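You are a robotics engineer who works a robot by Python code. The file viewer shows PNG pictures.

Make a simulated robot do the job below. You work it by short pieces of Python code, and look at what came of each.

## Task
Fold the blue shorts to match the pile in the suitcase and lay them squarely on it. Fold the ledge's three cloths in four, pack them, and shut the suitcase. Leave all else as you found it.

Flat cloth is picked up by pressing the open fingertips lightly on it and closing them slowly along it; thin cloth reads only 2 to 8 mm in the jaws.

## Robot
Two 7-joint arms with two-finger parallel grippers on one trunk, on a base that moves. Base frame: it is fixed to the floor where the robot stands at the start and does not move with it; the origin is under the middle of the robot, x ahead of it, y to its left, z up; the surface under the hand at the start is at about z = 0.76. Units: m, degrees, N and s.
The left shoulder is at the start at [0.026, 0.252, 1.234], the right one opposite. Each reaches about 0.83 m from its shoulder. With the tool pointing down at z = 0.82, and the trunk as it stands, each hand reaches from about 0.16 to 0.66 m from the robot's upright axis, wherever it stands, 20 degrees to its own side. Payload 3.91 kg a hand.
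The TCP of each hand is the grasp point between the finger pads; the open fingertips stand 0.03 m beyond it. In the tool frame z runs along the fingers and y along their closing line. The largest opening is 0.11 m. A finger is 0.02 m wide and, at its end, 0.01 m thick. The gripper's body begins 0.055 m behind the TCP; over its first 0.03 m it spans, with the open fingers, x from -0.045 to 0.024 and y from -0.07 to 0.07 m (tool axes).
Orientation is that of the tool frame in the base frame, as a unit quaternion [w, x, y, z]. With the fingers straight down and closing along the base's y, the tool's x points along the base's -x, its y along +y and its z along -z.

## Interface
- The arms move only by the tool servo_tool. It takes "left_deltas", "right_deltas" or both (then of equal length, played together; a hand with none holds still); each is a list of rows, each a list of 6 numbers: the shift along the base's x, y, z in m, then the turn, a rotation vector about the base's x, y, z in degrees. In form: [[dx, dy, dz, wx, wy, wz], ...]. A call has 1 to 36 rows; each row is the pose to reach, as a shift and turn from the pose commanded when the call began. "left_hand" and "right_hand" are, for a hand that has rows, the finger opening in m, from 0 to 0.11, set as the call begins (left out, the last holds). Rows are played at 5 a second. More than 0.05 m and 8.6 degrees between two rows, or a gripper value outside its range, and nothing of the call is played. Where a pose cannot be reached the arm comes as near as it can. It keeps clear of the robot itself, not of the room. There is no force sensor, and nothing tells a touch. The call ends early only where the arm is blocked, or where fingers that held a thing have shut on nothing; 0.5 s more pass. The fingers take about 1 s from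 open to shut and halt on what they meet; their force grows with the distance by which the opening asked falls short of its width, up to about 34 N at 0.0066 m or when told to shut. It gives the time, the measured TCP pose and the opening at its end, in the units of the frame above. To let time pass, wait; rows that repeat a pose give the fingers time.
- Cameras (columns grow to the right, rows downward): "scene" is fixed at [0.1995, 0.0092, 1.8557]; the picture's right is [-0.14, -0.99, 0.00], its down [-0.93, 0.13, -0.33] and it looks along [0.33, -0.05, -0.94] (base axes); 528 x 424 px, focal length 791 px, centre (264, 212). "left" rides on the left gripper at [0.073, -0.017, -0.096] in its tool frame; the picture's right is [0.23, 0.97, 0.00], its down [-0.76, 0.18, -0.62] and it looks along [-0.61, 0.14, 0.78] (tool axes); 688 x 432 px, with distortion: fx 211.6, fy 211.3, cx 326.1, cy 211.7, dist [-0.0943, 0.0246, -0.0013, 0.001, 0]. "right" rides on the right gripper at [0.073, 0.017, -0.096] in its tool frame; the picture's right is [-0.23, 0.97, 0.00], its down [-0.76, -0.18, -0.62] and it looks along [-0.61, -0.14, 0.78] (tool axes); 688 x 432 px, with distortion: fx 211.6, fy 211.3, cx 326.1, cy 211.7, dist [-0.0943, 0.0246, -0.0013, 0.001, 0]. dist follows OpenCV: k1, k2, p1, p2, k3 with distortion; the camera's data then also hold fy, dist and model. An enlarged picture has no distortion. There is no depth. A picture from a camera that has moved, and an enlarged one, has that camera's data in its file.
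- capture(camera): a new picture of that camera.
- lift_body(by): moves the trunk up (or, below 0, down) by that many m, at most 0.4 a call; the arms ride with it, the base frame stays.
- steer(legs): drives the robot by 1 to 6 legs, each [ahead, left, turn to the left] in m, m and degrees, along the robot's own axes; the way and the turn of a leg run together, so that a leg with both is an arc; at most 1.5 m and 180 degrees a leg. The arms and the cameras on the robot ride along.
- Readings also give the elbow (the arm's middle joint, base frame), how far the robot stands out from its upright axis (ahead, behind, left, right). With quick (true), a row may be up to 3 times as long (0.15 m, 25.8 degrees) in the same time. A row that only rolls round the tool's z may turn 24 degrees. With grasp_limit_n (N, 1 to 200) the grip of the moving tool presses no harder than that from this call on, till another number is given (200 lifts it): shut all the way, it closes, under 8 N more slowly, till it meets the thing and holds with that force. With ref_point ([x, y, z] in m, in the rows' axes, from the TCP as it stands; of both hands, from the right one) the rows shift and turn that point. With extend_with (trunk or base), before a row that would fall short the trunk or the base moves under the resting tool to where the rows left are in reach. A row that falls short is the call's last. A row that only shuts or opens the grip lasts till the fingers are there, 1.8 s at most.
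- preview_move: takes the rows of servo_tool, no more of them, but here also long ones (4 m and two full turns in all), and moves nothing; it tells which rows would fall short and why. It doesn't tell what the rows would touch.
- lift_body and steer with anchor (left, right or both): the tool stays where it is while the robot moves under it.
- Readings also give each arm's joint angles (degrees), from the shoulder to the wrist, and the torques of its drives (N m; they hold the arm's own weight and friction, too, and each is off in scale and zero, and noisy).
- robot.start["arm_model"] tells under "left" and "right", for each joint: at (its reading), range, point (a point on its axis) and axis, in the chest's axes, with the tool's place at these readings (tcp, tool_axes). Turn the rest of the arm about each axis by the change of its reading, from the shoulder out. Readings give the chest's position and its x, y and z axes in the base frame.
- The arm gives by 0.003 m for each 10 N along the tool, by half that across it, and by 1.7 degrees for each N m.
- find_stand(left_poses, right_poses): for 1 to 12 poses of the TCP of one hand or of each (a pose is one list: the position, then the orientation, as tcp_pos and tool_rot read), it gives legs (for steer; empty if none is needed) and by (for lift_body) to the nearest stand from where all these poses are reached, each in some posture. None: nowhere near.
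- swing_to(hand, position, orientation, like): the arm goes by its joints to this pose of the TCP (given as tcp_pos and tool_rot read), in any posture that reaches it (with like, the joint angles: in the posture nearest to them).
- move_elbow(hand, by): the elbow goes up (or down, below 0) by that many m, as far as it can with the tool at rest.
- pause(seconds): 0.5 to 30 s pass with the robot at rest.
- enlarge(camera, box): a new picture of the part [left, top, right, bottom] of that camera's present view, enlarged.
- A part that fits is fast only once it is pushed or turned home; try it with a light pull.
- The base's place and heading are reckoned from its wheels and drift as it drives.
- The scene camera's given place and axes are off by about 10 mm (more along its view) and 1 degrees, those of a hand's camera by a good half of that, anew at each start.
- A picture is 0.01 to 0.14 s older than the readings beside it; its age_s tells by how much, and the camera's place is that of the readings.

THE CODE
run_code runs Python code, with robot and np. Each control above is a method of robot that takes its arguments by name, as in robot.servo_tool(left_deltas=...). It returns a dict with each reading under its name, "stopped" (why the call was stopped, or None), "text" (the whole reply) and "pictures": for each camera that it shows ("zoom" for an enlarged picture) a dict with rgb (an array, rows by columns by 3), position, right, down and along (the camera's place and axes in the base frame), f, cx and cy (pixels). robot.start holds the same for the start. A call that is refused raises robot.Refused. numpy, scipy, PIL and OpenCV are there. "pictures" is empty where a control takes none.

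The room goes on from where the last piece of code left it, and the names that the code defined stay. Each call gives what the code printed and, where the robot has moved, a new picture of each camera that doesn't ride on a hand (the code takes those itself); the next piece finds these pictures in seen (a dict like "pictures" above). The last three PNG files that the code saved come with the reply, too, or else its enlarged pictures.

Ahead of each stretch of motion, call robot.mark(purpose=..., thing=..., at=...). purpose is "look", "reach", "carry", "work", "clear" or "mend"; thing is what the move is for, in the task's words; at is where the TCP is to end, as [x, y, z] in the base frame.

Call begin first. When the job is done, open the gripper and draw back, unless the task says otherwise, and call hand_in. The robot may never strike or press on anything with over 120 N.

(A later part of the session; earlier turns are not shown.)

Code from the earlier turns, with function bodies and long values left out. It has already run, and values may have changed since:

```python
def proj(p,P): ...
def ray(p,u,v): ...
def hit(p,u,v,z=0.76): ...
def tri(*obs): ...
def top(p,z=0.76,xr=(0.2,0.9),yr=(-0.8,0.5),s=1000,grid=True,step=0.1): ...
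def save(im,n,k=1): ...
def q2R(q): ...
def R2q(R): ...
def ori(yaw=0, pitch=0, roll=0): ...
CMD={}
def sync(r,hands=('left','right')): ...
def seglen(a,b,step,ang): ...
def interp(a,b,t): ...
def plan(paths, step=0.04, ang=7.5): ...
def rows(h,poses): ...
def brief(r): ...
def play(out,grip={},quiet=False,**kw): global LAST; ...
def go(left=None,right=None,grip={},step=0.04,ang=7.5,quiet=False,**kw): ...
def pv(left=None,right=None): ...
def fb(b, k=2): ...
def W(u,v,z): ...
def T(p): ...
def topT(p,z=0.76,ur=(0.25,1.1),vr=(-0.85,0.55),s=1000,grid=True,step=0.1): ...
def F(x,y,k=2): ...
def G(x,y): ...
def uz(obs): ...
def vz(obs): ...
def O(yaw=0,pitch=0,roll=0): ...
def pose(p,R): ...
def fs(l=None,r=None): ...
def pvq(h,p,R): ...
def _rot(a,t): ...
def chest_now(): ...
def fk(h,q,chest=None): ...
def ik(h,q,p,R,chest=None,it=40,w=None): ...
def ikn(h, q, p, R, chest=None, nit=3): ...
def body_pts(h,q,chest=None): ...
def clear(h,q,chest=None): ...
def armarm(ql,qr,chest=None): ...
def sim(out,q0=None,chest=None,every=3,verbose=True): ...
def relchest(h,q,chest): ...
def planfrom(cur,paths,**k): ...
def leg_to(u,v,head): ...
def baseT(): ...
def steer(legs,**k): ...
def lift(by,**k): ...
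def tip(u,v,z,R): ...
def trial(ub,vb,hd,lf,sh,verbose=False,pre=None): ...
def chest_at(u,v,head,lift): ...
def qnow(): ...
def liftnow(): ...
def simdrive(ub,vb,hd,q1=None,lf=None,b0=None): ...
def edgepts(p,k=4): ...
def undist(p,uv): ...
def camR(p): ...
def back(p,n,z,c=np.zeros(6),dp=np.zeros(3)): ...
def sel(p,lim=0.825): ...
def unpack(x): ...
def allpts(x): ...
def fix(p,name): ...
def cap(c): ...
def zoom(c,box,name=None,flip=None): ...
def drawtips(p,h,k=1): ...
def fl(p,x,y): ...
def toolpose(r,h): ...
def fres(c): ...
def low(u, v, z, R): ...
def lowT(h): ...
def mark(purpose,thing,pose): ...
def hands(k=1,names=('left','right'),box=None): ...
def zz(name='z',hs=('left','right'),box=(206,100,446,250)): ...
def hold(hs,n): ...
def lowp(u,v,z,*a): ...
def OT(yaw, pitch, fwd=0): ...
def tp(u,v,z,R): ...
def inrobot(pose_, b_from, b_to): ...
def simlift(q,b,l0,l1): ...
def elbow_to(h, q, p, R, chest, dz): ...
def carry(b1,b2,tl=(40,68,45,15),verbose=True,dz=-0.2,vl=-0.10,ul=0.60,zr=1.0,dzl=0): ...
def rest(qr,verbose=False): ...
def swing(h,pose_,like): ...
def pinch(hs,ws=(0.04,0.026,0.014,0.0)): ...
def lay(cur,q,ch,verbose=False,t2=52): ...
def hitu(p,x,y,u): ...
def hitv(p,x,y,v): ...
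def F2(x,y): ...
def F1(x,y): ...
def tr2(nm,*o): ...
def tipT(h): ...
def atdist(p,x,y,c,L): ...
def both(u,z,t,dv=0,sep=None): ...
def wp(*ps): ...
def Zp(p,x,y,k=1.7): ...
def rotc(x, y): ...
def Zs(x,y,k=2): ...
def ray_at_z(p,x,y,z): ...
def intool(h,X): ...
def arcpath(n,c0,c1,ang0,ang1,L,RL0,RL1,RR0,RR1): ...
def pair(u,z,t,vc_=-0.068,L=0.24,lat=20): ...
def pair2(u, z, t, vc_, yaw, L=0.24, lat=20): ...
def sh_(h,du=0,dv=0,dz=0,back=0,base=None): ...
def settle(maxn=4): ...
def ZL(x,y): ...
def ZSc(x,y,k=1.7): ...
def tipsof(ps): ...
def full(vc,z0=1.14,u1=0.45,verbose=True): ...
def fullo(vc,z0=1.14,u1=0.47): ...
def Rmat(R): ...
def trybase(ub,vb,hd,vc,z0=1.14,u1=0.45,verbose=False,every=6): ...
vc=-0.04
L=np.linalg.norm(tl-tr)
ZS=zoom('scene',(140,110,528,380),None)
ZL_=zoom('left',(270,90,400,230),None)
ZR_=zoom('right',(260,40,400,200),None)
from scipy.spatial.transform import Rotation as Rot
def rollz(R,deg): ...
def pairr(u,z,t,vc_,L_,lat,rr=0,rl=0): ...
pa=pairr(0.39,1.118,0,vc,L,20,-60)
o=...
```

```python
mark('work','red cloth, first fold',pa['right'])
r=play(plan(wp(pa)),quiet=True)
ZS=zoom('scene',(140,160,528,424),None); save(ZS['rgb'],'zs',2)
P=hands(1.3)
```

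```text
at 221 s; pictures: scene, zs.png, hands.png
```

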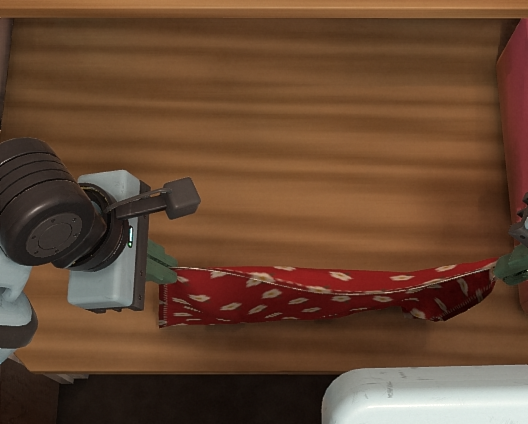

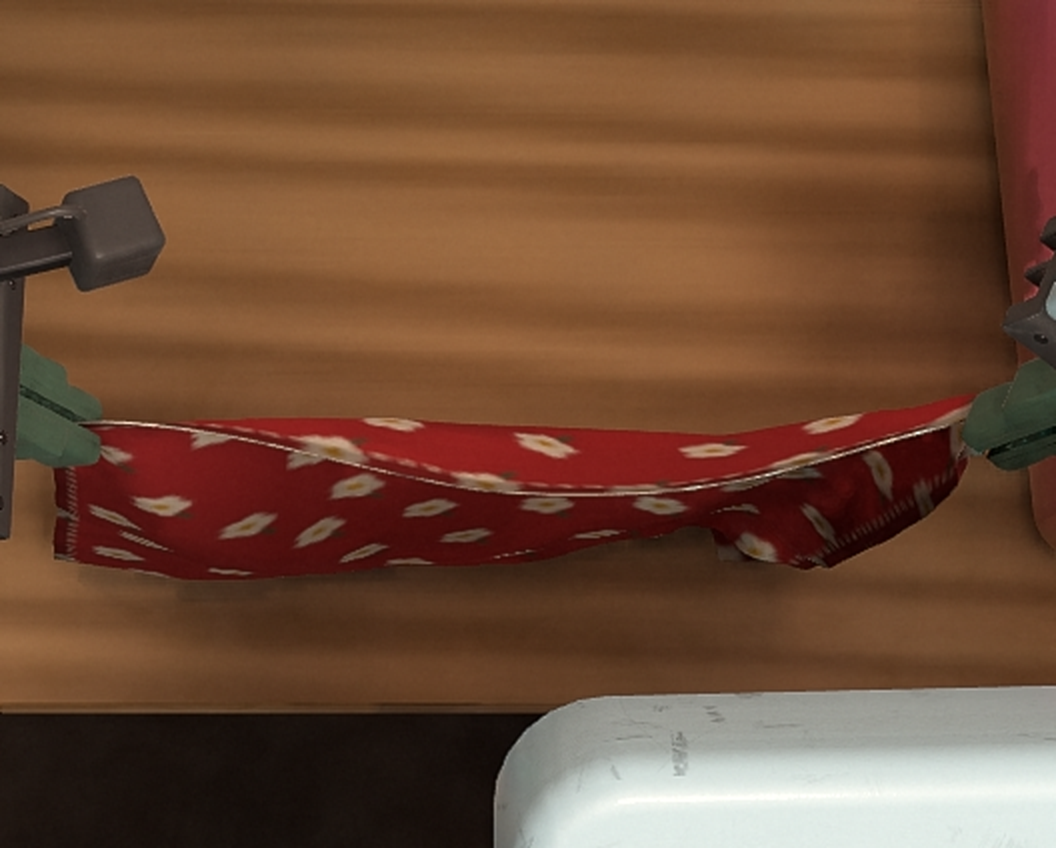

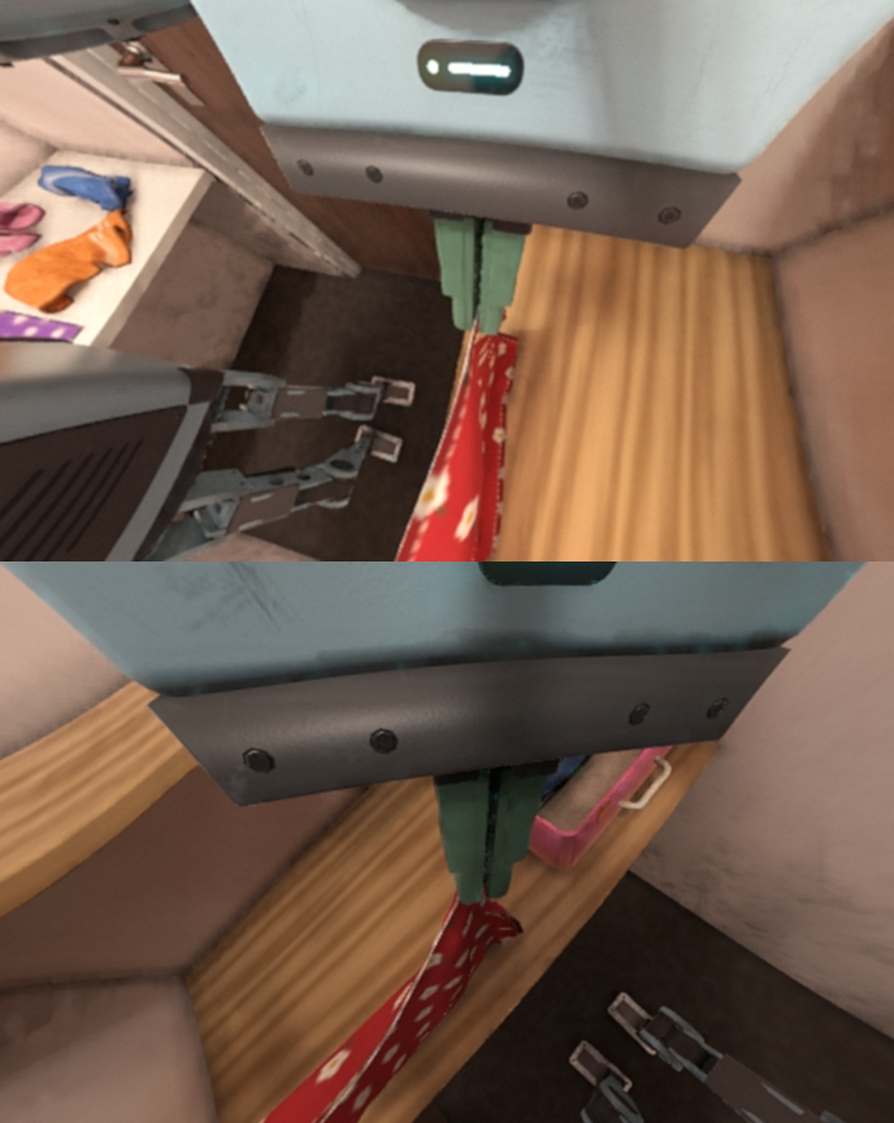

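```python
L=0.330
pz=pairr(0.60,0.93,15,vc+0.01,L,20,-50)
mark('work','red cloth, first fold',pz['right'])
o=plan(wp(pairr(0.395,1.094,0,vc,L,20,-60),pairr(0.42,1.084,2,vc+0.012,L,20,-60),pairr(0.46,1.068,4,vc+0.015,L,20,-60),pairr(0.525,1.01,8,vc+0.012,L,20,-55),pz),step=0.025)
_=sim(o,verbose=False)
r=play(o,quiet=True)
ZS=zoom('scene',(110,110,500,400),None); save(ZS['rgb'],'zs',2)
P=hands(1.3)
```

```text
worst {'left': (0.045, 'wallL', 'elbow', 0), 'right': (0.063, 'ledge', 'body', 12)} arms (0.25, 'cam', 'cam', 13) ikerr 0.0
at 225 s; pictures: scene, zs.png, hands.png
```

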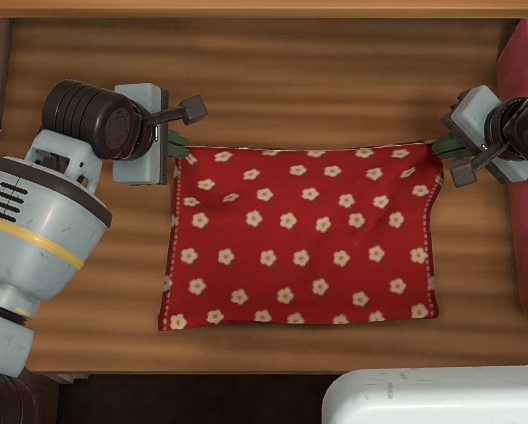

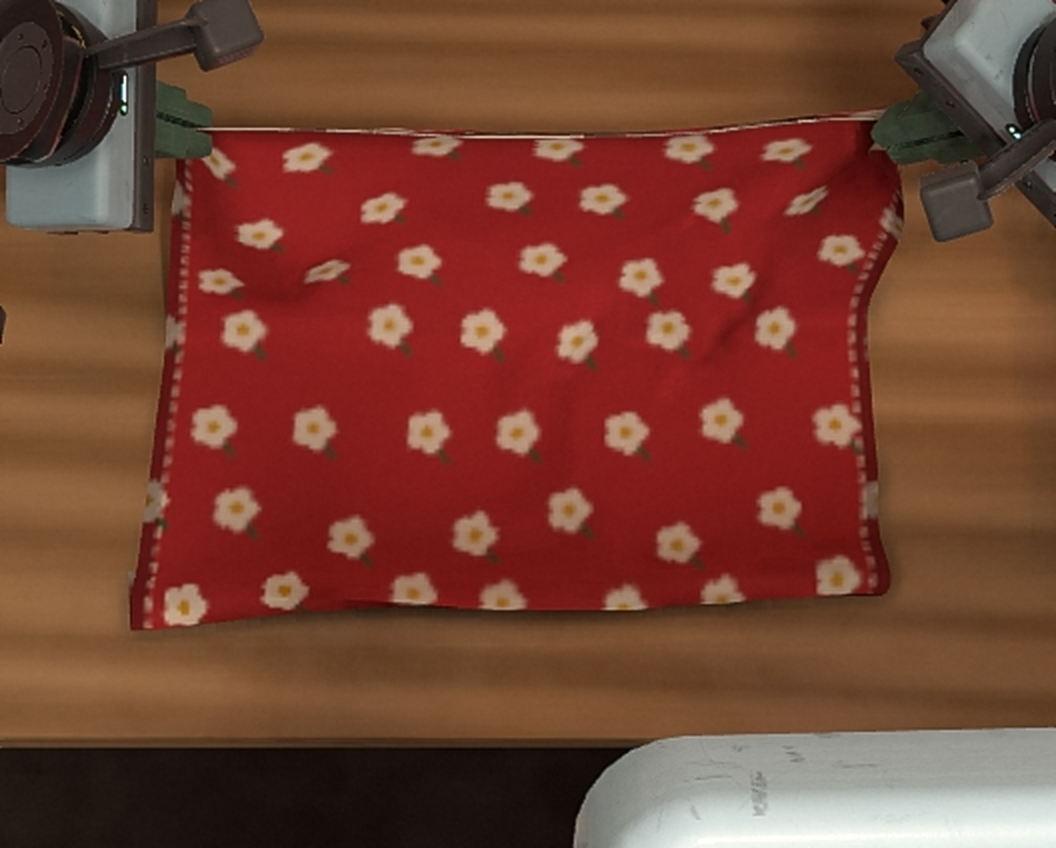

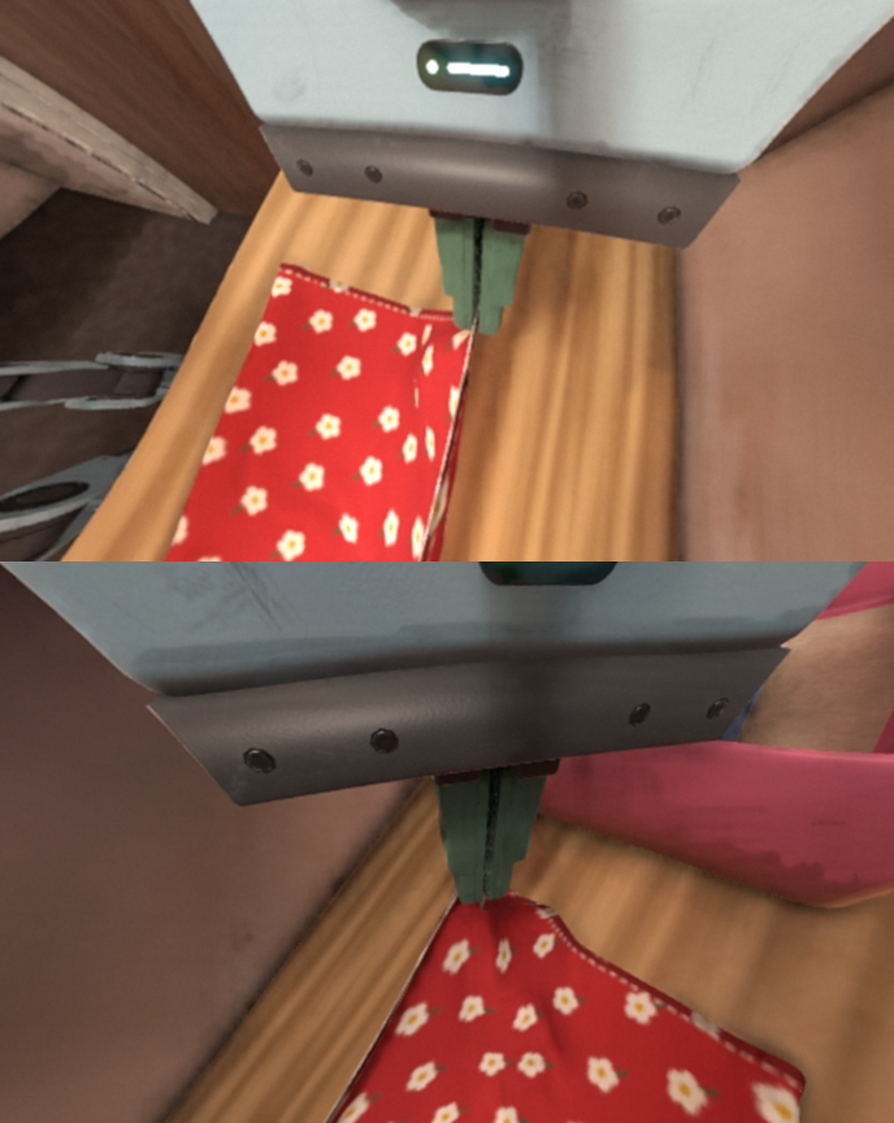

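```python
Z1=zoom('scene',(150,270,290,360),None); save(Z1['rgb'],'z1',2)
Z2=zoom('scene',(320,270,460,360),None); save(Z2['rgb'],'z2',2)
Z3=zoom('left',(430,60,570,240),None); save(Z3['rgb'][::-1,::-1],'z3',1.5)
for px in ((131,629),(340,604),(560,610),(886,592),(178,200),(165,350),(870,330),(900,200)):
    print(px,np.round(T(hit(ZS,*Zs(*px,2),0.76)),3))
```

```text
(131, 629) [0.396 0.176 0.76 ]
(340, 604) [0.41  0.069 0.76 ]
(560, 610) [ 0.407 -0.045  0.76 ]
(886, 592) [ 0.416 -0.214  0.76 ]
(178, 200) [0.633 0.161 0.76 ]
(165, 350) [0.547 0.165 0.76 ]
(870, 330) [ 0.559 -0.216  0.76 ]
(900, 200) [ 0.635 -0.237  0.76 ]
at 225 s; pictures: z1.png, z2.png, z3.png
```

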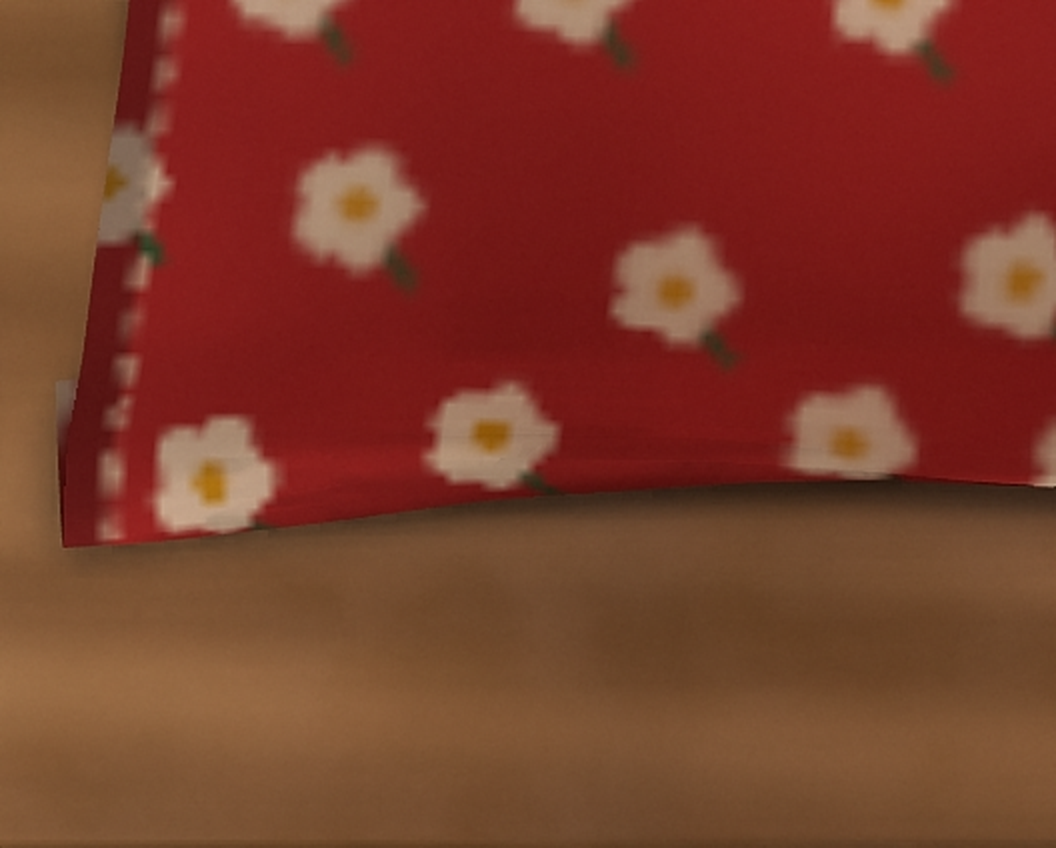

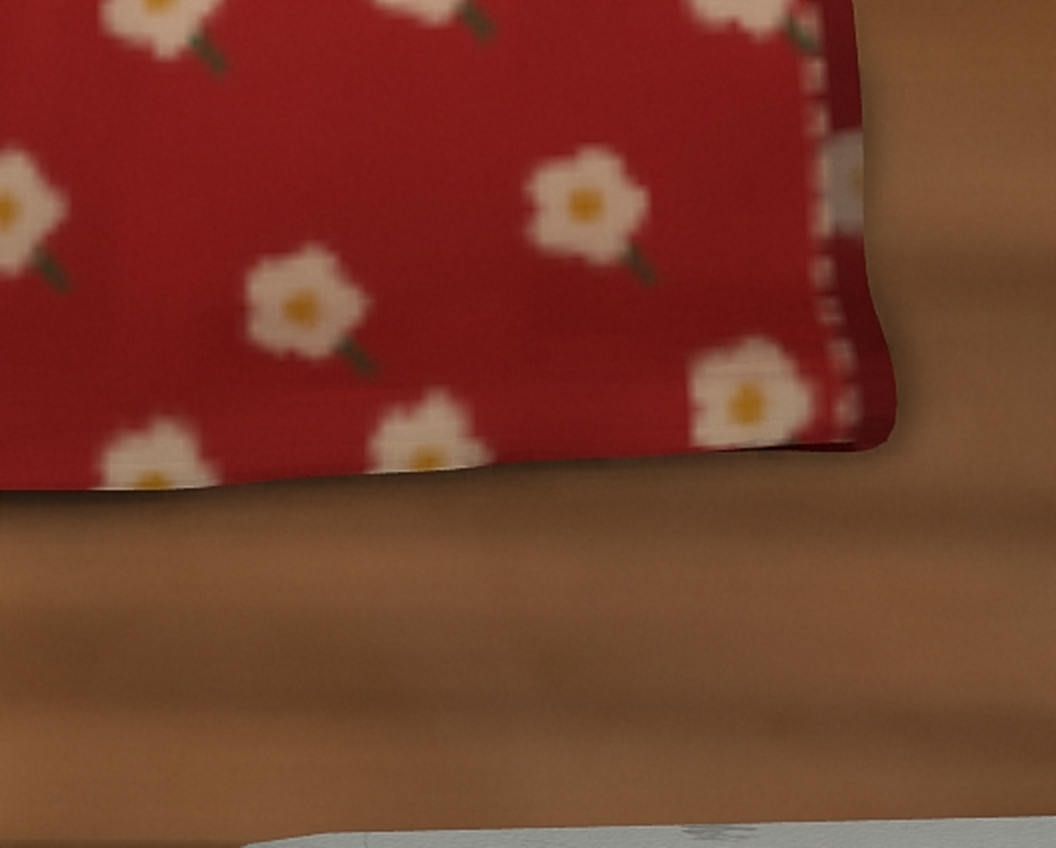

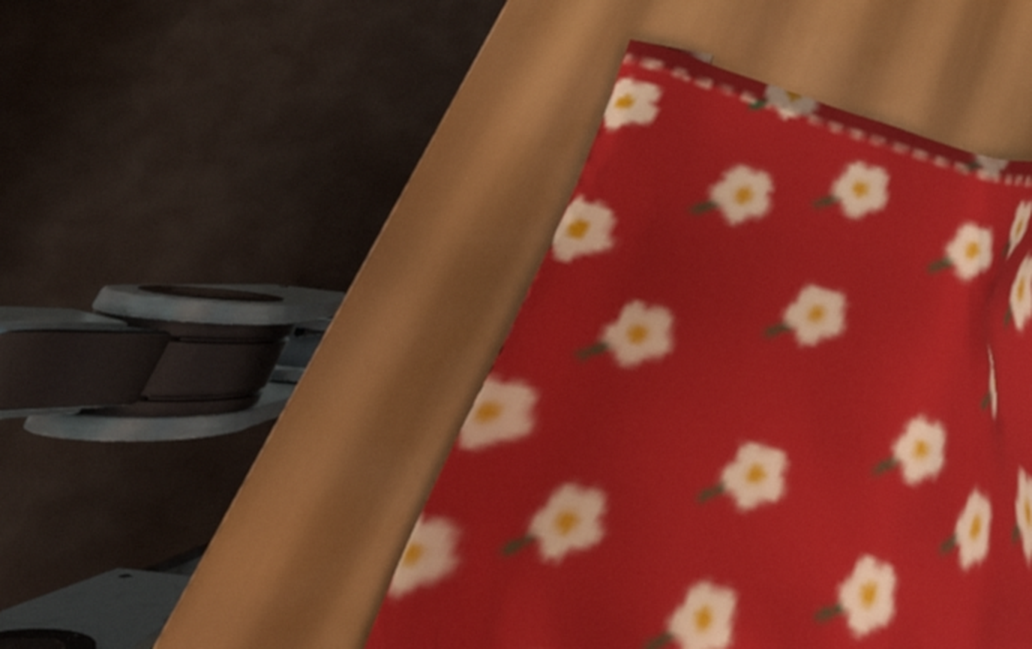

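```python
pz=pairr(0.66,0.955,35,vc+0.01,L,20,-40)
o=plan(wp(pairr(0.635,0.94,27,vc+0.01,L,20,-45),pz),step=0.02)
_=sim(o,every=2)
```

```text
0 | l tcp[0.61 0.15 0.96] el[0.25 0.3  1.12] j[ 75  42 -58  72  78 -67 106] e=0.000 (0.059, 'ledge', 'body') | r tcp[ 0.61 -0.21  0.96] el[ 0.33 -0.49  1.14] j[ 86  19 -78  71  70 -61  90] e=0.000 (0.057, 'ledge', 'body') 0.248
 2 | l tcp[0.63 0.15 0.97] el[0.25 0.3  1.12] j[ 74  42 -57  72  75 -59 104] e=0.000 (0.044, 'ledge', 'body') | r tcp[ 0.63 -0.21  0.97] el[ 0.32 -0.49  1.14] j[ 85  19 -79  71  61 -54  96] e=0.000 (0.043, 'ledge', 'body') 0.243
 3 | l tcp[0.64 0.15 0.98] el[0.25 0.3  1.12] j[ 73  42 -56  72  73 -55 103] e=0.000 (0.036, 'ledge', 'body') | r tcp[ 0.64 -0.21  0.98] el[ 0.32 -0.49  1.14] j[ 85  19 -78  71  57 -52  99] e=0.000 (0.035, 'ledge', 'body') 0.24
worst {'left': (0.036, 'ledge', 'body', 3), 'right': (0.035, 'ledge', 'body', 3)} arms (0.24, 'cam', 'cam', 3) ikerr 0.0
at 225 s; pictures: none, as the robot has not moved
```

```python
mark('mend','red cloth, tucked hem',pz['right'])
r=play(o,quiet=True)
ZS=zoom('scene',(110,70,500,360),None); save(ZS['rgb'],'zs',2)
```

```text
at 226 s; pictures: scene, zs.png
```

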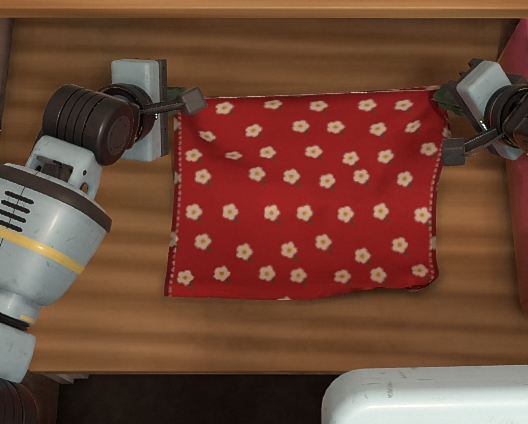

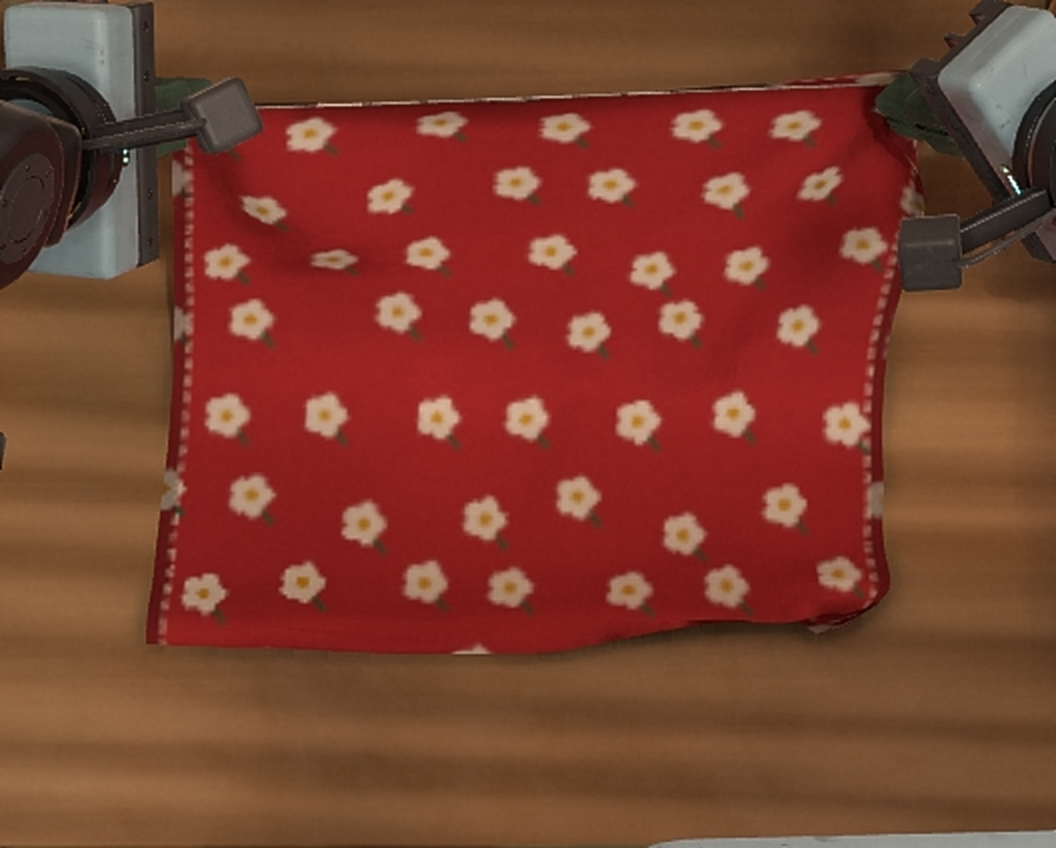

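```python
pz=pairr(0.39,1.185,0,vc,L,22,-60)
o=plan(wp(pairr(0.58,1.01,25,vc+0.005,L,20,-45),pairr(0.48,1.11,10,vc,L,20,-55),pz),step=0.035)
res=sim(o,every=3)
```

```text
0 | l tcp[0.62 0.14 1.  ] el[0.24 0.32 1.12] j[ 74  45 -55  79  74 -61 109] e=0.000 (0.035, 'ledge', 'body') | r tcp[ 0.62 -0.21  1.  ] el[ 0.32 -0.51  1.15] j[ 87  22 -79  78  60 -57 101] e=0.000 (0.038, 'ledge', 'body') 0.242
 3 | l tcp[0.54 0.14 1.06] el[0.22 0.35 1.15] j[ 78  53 -54  94  81 -77 120] e=0.000 (0.079, 'ledge', 'body') | r tcp[ 0.54 -0.21  1.06] el[ 0.32 -0.54  1.18] j[ 93  28 -76  93  71 -72 103] e=0.000 (0.088, 'ledge', 'body') 0.248
 6 | l tcp[0.48 0.14 1.14] el[0.21 0.36 1.19] j[ 86  56 -51 101  93 -94 131] e=0.000 (0.07, 'wallL', 'elbow') | r tcp[ 0.48 -0.22  1.14] el[ 0.32 -0.55  1.22] j[100  30 -71 101  87 -85 104] e=0.000 (0.134, 'wallR', 'elbow') 0.255
 9 | l tcp[0.41 0.14 1.19] el[0.2  0.37 1.21] j[  91   60  -49  107  106 -103  140] e=0.000 (0.057, 'wallL', 'elbow') | r tcp[ 0.41 -0.22  1.19] el[ 0.32 -0.55  1.25] j[104  31 -66 107 100 -92 109] e=0.000 (0.127, 'wallR', 'elbow') 0.266
10 | l tcp[0.39 0.14 1.21] el[0.19 0.38 1.22] j[  95   61  -50  108  112 -105  143] e=0.000 (0.052, 'wallL', 'elbow') | r tcp[ 0.39 -0.22  1.21] el[ 0.32 -0.55  1.25] j[105  31 -64 108 104 -93 111] e=0.000 (0.126, 'wallR', 'elbow') 0.268
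worst {'left': (0.035, 'ledge', 'body', 0), 'right': (0.038, 'ledge', 'body', 0)} arms (0.242, 'cam', 'cam', 0) ikerr 0.0001
at 226 s; pictures: none, as the robot has not moved
```

```python
mark('mend','red cloth, tucked hem',pz['right'])
r=play(o,quiet=True)
ZS=zoom('scene',(140,160,528,424),None); save(ZS['rgb'],'zs',2)
P=hands(1.3)
```

```text
at 230 s; pictures: scene, zs.png, hands.png
```

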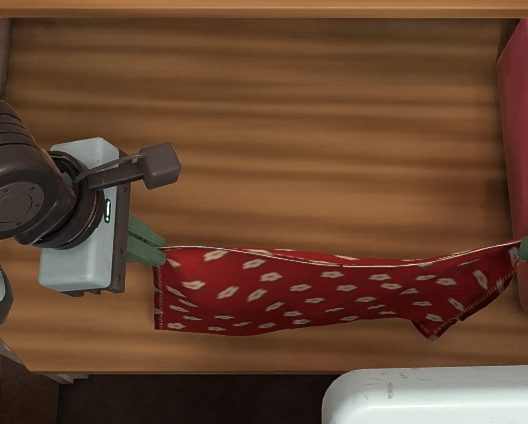

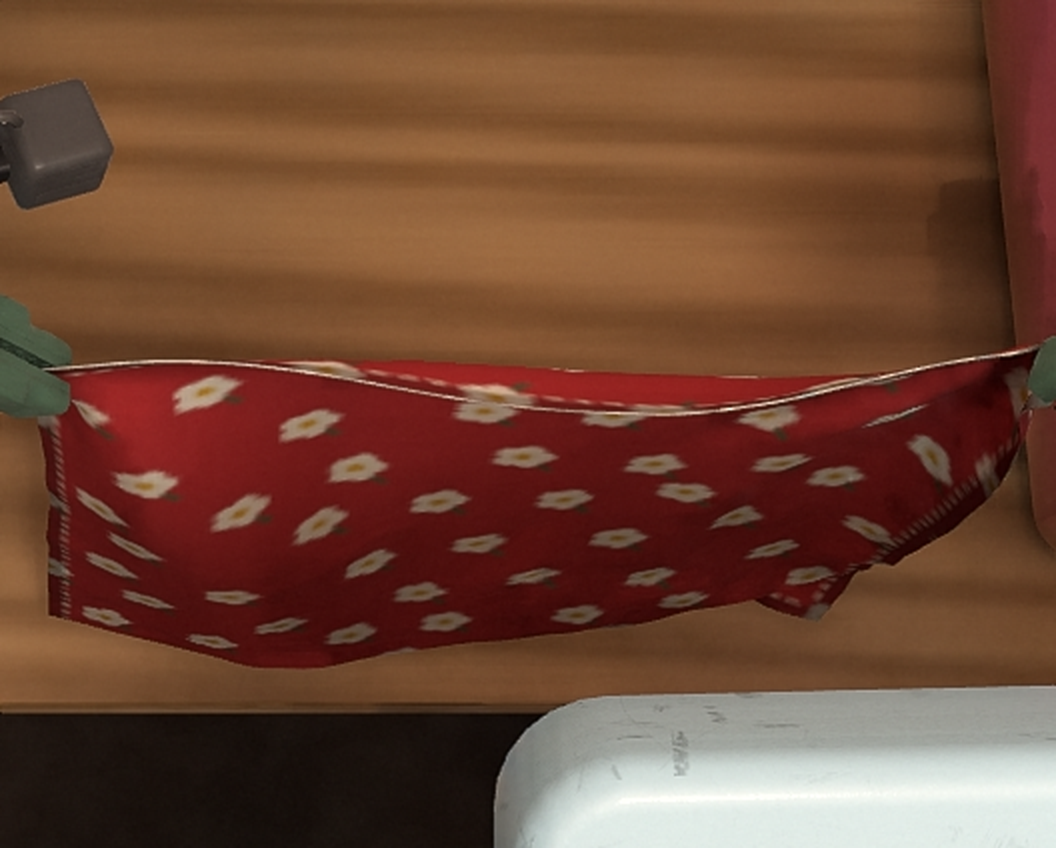

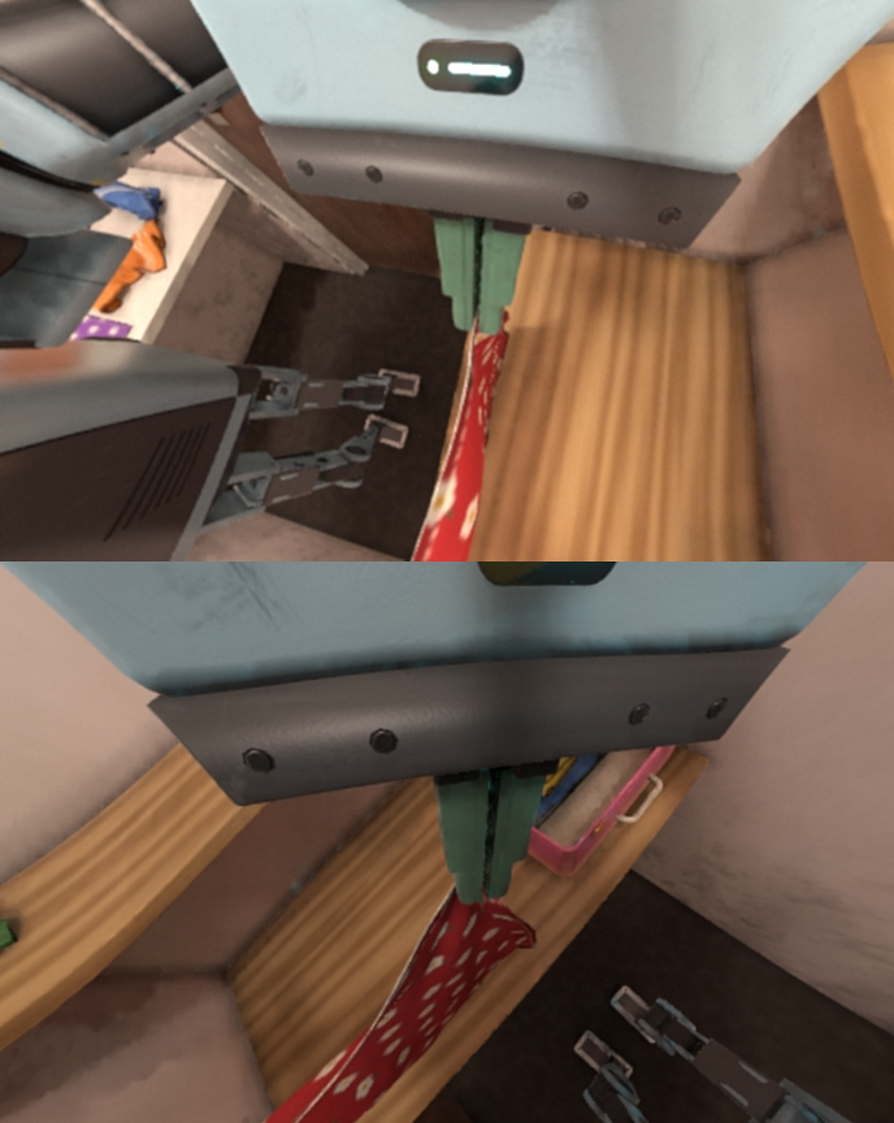

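```python
ZS=zoom('scene',(140,200,528,400),None); save(ZS['rgb'],'zs',2)
ZL_=zoom('left',(250,70,370,220),None); save(ZL_['rgb'][::-1,::-1],'zl',1.5)
ZR_=zoom('right',(250,70,380,190),None); save(ZR_['rgb'][::-1,::-1],'zr',1.5)
```

```text
at 233 s; pictures: zs.png, zl.png, zr.png
```

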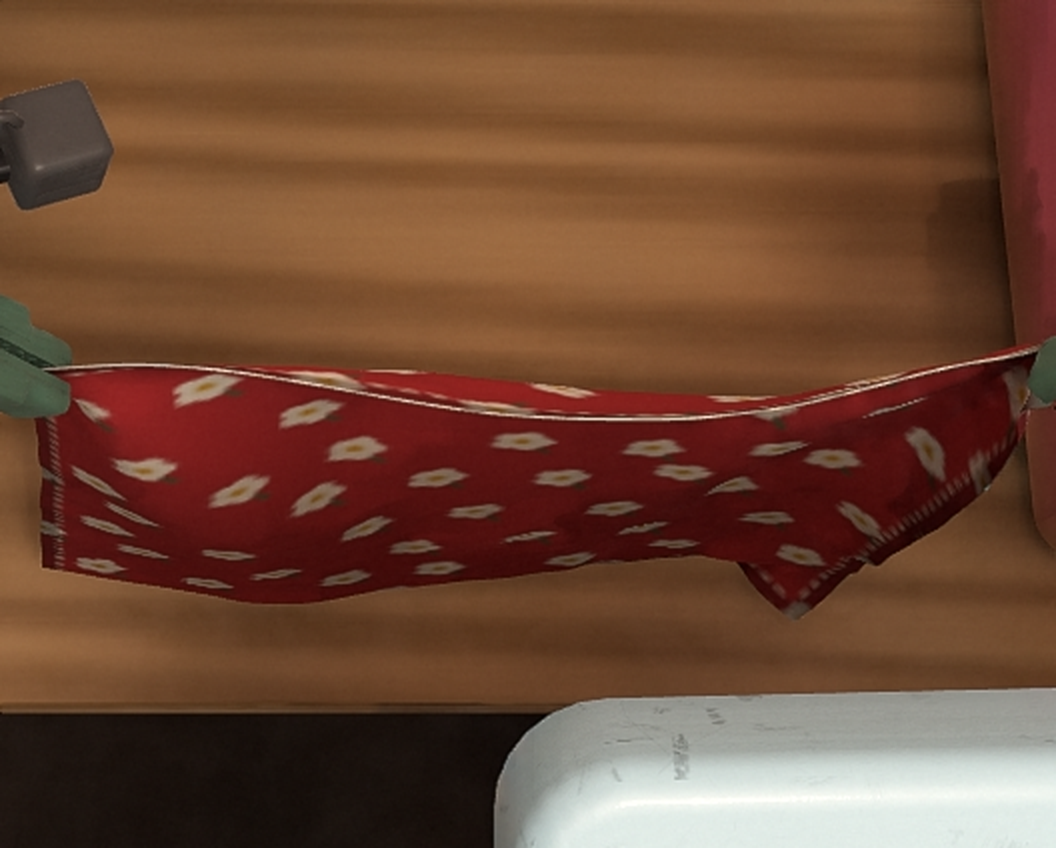

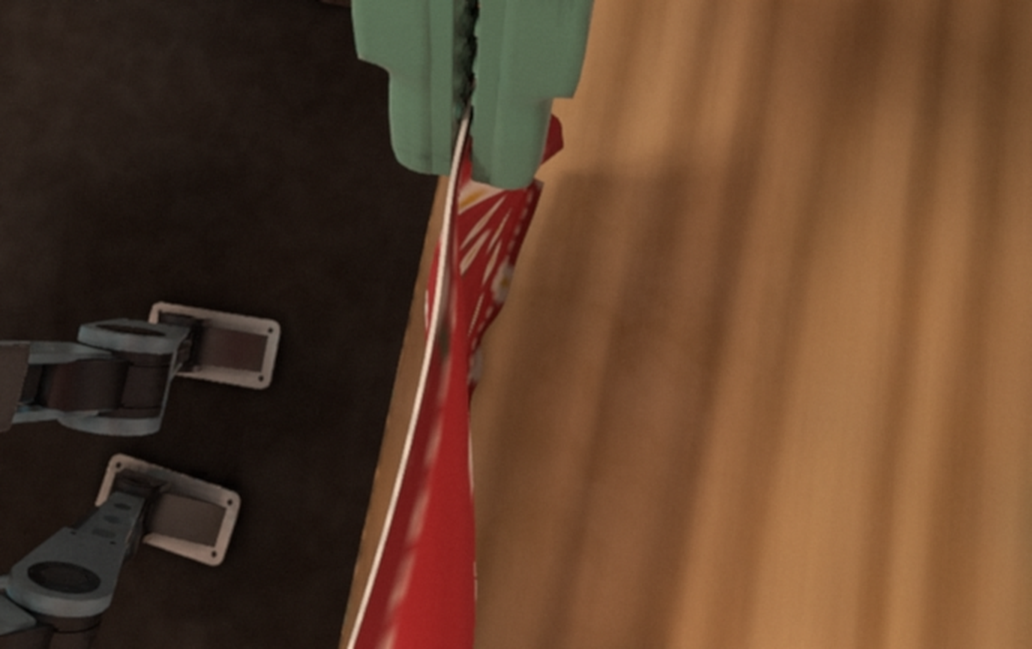

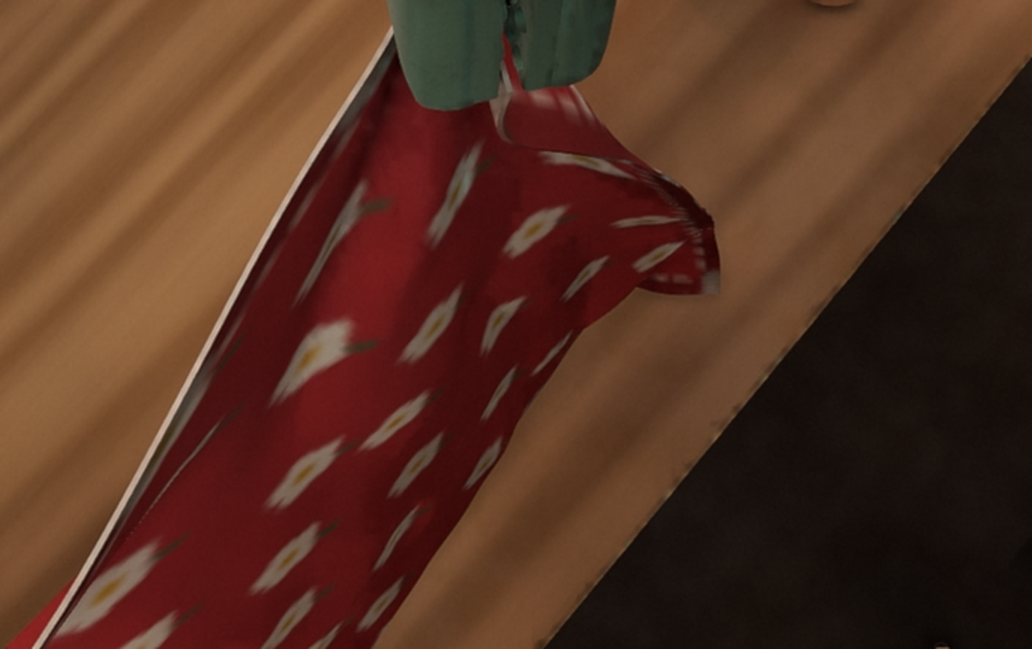

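```python
L=0.333
pz=pairr(0.645,0.95,32,vc+0.005,L,20,-45)
o=plan(wp(pairr(0.31,1.175,-3,vc,L,20,-60),pairr(0.295,1.14,-5,vc,L,20,-60),pairr(0.30,1.085,-5,vc,L,20,-60),pairr(0.36,1.07,0,vc,L,20,-60),pairr(0.45,1.05,6,vc,L,20,-60),pairr(0.55,1.0,18,vc+0.005,L,20,-55),pz),step=0.03)
res=sim(o,every=2)
```

```text
0 | l tcp[0.36 0.14 1.21] el[0.17 0.39 1.23] j[  95   65  -51  113  115 -104  145] e=0.000 (0.042, 'wallL', 'elbow') | r tcp[ 0.36 -0.22  1.21] el[ 0.31 -0.56  1.26] j[106  32 -64 113 106 -93 116] e=0.000 (0.121, 'wallR', 'elbow') 0.266
 2 | l tcp[0.31 0.14 1.2 ] el[0.14 0.4  1.23] j[  95   71  -51  123  120 -102  150] e=0.000 (0.026, 'wallL', 'elbow') | r tcp[ 0.31 -0.22  1.2 ] el[ 0.31 -0.56  1.26] j[106  33 -64 122 109 -92 125] e=0.000 (0.116, 'wallR', 'elbow') 0.261
 4 | l tcp[0.3  0.14 1.17] el[0.12 0.41 1.23] j[ 91  75 -52 127 119 -98 148] e=0.000 (0.018, 'wallL', 'elbow') | r tcp[ 0.3  -0.22  1.17] el[ 0.31 -0.57  1.24] j[102  34 -66 126 106 -89 126] e=0.000 (0.11, 'wallR', 'elbow') 0.261
 6 | l tcp[0.3  0.14 1.11] el[0.11 0.41 1.22] j[ 84  77 -56 129 112 -91 144] e=0.000 (0.015, 'wallL', 'elbow') | r tcp[ 0.3  -0.22  1.11] el[ 0.3  -0.58  1.2 ] j[ 96  35 -70 128  98 -86 124] e=0.000 (0.103, 'wallR', 'elbow') 0.261
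 8 | l tcp[0.36 0.14 1.1 ] el[0.14 0.4  1.2 ] j[ 83  71 -58 121 104 -89 139] e=0.000 (0.026, 'wallL', 'elbow') | r tcp[ 0.36 -0.22  1.1 ] el[ 0.3  -0.58  1.2 ] j[ 95  35 -72 121  92 -85 115] e=0.000 (0.106, 'wallR', 'elbow') 0.261
10 | l tcp[0.42 0.14 1.08] el[0.17 0.39 1.19] j[ 83  65 -59 112  98 -87 134] e=0.000 (0.043, 'wallL', 'elbow') | r tcp[ 0.42 -0.22  1.08] el[ 0.31 -0.57  1.19] j[ 94  33 -73 111  87 -83 106] e=0.000 (0.115, 'wallR', 'elbow') 0.261
12 | l tcp[0.47 0.14 1.07] el[0.19 0.37 1.18] j[ 82  60 -60 103  92 -83 128] e=0.000 (0.058, 'wallL', 'elbow') | r tcp[ 0.47 -0.22  1.07] el[ 0.31 -0.55  1.19] j[ 93  31 -75 103  82 -79 100] e=0.000 (0.126, 'wallR', 'elbow') 0.262
14 | l tcp[0.52 0.14 1.04] el[0.21 0.36 1.16] j[ 80  56 -61  96  86 -77 122] e=0.000 (0.072, 'wallL', 'elbow') | r tcp[ 0.52 -0.21  1.04] el[ 0.32 -0.54  1.17] j[ 91  29 -77  95  75 -74  96] e=0.000 (0.109, 'ledge', 'body') 0.26
16 | l tcp[0.56 0.14 1.01] el[0.22 0.34 1.15] j[ 79  52 -62  88  81 -69 117] e=0.000 (0.064, 'ledge', 'body') | r tcp[ 0.56 -0.21  1.01] el[ 0.32 -0.53  1.16] j[ 89  26 -78  88  69 -67  95] e=0.000 (0.073, 'ledge', 'body') 0.256
18 | l tcp[0.61 0.14 0.99] el[0.24 0.32 1.13] j[ 77  47 -62  80  78 -60 110] e=0.000 (0.045, 'ledge', 'body') | r tcp[ 0.61 -0.21  0.99] el[ 0.32 -0.51  1.14] j[ 86  23 -78  79  62 -59  95] e=0.000 (0.05, 'ledge', 'body') 0.251
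19 | l tcp[0.63 0.14 0.97] el[0.24 0.31 1.13] j[ 76  44 -62  75  76 -55 107] e=0.000 (0.044, 'ledge', 'body') | r tcp[ 0.63 -0.21  0.97] el[ 0.32 -0.5   1.14] j[ 85  21 -79  74  60 -54  95] e=0.000 (0.045, 'ledge', 'body') 0.248
worst {'left': (0.015, 'wallL', 'elbow', 6), 'right': (0.045, 'ledge', 'body', 19)} arms (0.248, 'cam', 'cam', 19) ikerr 0.0
at 233 s; pictures: none, as the robot has not moved
```

```python
o=plan(wp(pairr(0.31,1.175,-15,-0.06,L,20,-60),pairr(0.295,1.14,-22,-0.065,L,20,-60),pairr(0.30,1.085,-22,-0.065,L,20,-60),pairr(0.36,1.07,-12,-0.055,L,20,-60),pairr(0.45,1.05,2,vc,L,20,-60),pairr(0.55,1.0,18,vc+0.005,L,20,-55),pz),step=0.03)
res=sim(o,every=2)
```

```text
0 | l tcp[0.37 0.13 1.21] el[0.19 0.38 1.23] j[  97   63  -53  111  117 -105  147] e=0.000 (0.049, 'wallL', 'elbow') | r tcp[ 0.37 -0.22  1.21] el[ 0.31 -0.56  1.25] j[105  32 -64 111 109 -94 114] e=0.000 (0.119, 'wallR', 'elbow') 0.266
 2 | l tcp[0.32 0.12 1.2 ] el[0.18 0.39 1.24] j[ 100   65  -59  117  126 -106  155] e=0.000 (0.044, 'wallL', 'elbow') | r tcp[ 0.32 -0.24  1.2 ] el[ 0.31 -0.57  1.24] j[103  35 -63 116 118 -95 121] e=0.000 (0.106, 'wallR', 'elbow') 0.261
 4 | l tcp[0.31 0.11 1.17] el[0.17 0.39 1.23] j[  97   66  -64  118  127 -103  155] e=0.000 (0.041, 'wallL', 'elbow') | r tcp[ 0.31 -0.24  1.17] el[ 0.3  -0.58  1.22] j[ 98  36 -65 117 119 -93 120] e=0.000 (0.097, 'wallR', 'elbow') 0.261
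 6 | l tcp[0.31 0.11 1.11] el[0.17 0.39 1.21] j[ 91  67 -67 119 121 -98 150] e=0.000 (0.038, 'wallL', 'elbow') | r tcp[ 0.31 -0.24  1.11] el[ 0.29 -0.59  1.19] j[ 92  38 -68 119 113 -90 117] e=0.000 (0.091, 'wallR', 'elbow') 0.261
 8 | l tcp[0.37 0.12 1.1 ] el[0.18 0.38 1.21] j[ 90  65 -67 113 111 -95 142] e=0.000 (0.044, 'wallL', 'elbow') | r tcp[ 0.37 -0.23  1.1 ] el[ 0.3  -0.58  1.19] j[ 93  35 -70 113 103 -89 110] e=0.000 (0.105, 'wallR', 'elbow') 0.261
10 | l tcp[0.42 0.13 1.08] el[0.19 0.38 1.2 ] j[ 90  62 -67 107 103 -90 135] e=0.000 (0.052, 'wallL', 'elbow') | r tcp[ 0.42 -0.22  1.08] el[ 0.31 -0.56  1.19] j[ 93  32 -72 106  93 -86 103] e=0.000 (0.12, 'wallR', 'elbow') 0.261
12 | l tcp[0.47 0.14 1.07] el[0.2  0.37 1.19] j[ 88  60 -67 101  96 -83 128] e=0.000 (0.06, 'wallL', 'elbow') | r tcp[ 0.47 -0.22  1.07] el[ 0.31 -0.55  1.18] j[ 92  30 -74 100  84 -81  98] e=0.000 (0.131, 'wallR', 'elbow') 0.262
14 | l tcp[0.52 0.14 1.04] el[0.21 0.36 1.18] j[ 85  57 -68  95  89 -75 122] e=0.000 (0.07, 'wallL', 'elbow') | r tcp[ 0.52 -0.21  1.04] el[ 0.32 -0.54  1.17] j[ 91  28 -76  95  76 -75  96] e=0.000 (0.107, 'ledge', 'body') 0.26
16 | l tcp[0.56 0.14 1.01] el[0.22 0.34 1.16] j[ 83  53 -68  88  84 -66 117] e=0.000 (0.064, 'ledge', 'body') | r tcp[ 0.56 -0.21  1.01] el[ 0.32 -0.53  1.16] j[ 88  26 -77  88  68 -67  94] e=0.000 (0.073, 'ledge', 'body') 0.256
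18 | l tcp[0.61 0.14 0.99] el[0.24 0.33 1.15] j[ 80  48 -68  80  81 -57 111] e=0.000 (0.045, 'ledge', 'body') | r tcp[ 0.61 -0.21  0.99] el[ 0.32 -0.51  1.14] j[ 86  23 -77  79  62 -59  94] e=0.000 (0.05, 'ledge', 'body') 0.251
19 | l tcp[0.63 0.14 0.97] el[0.25 0.31 1.14] j[ 79  46 -68  75  80 -52 107] e=0.000 (0.044, 'ledge', 'body') | r tcp[ 0.63 -0.21  0.97] el[ 0.32 -0.5   1.13] j[ 85  21 -78  74  59 -55  95] e=0.000 (0.045, 'ledge', 'body') 0.248
worst {'left': (0.038, 'wallL', 'elbow', 6), 'right': (0.045, 'ledge', 'body', 19)} arms (0.248, 'cam', 'cam', 19) ikerr 0.0001
at 233 s; pictures: none, as the robot has not moved
```

```python
p1=pairr(0.293,1.16,-20,-0.065,L,20,-60)
mark('mend','red cloth, tucked hem',p1['right'])
r=play(plan(wp(pairr(0.33,1.18,-12,-0.055,L,20,-60),p1),step=0.02),quiet=True)
import time
time.sleep(1.5)
P=hands(1.3)
```

```text
at 236 s; pictures: scene, hands.png
```

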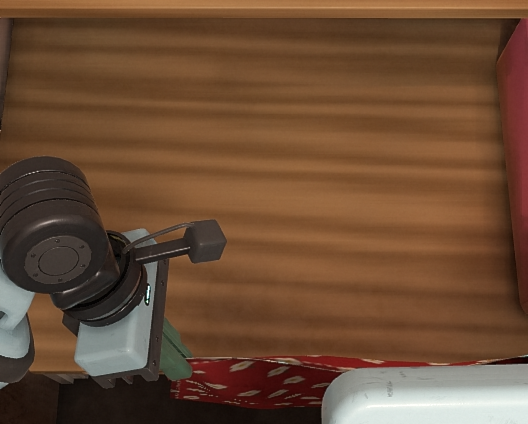

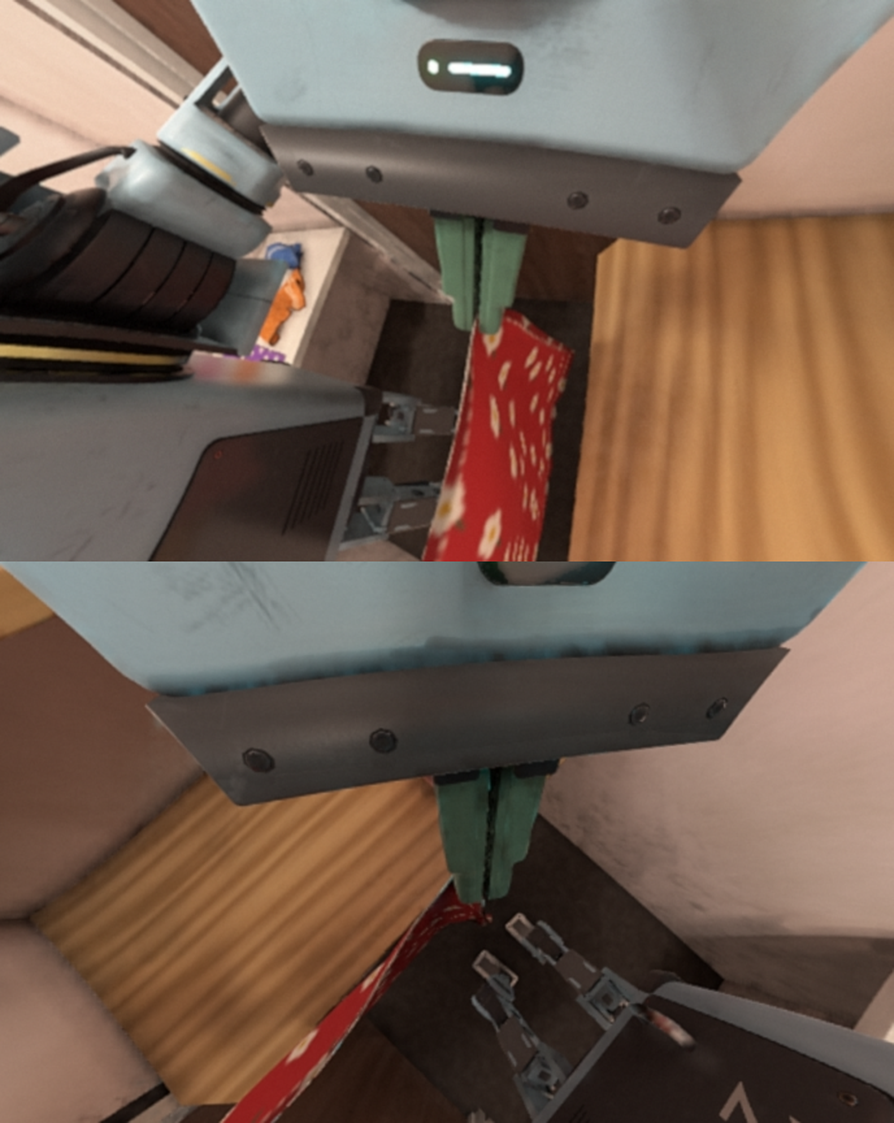

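```python
mark('work','red cloth, first fold',pz['right'])
o=plan(wp(pairr(0.293,1.085,-22,-0.065,L,20,-60),pairr(0.36,1.07,-12,-0.055,L,20,-60),pairr(0.45,1.05,2,vc,L,20,-60),pairr(0.55,1.0,18,vc+0.005,L,20,-55),pz),step=0.026)
r=play(o,quiet=True)
ZS=zoom('scene',(110,80,500,380),None); save(ZS['rgb'],'zs',2)
P=hands(1.3)
```

```text
at 241 s; pictures: scene, zs.png, hands.png
```

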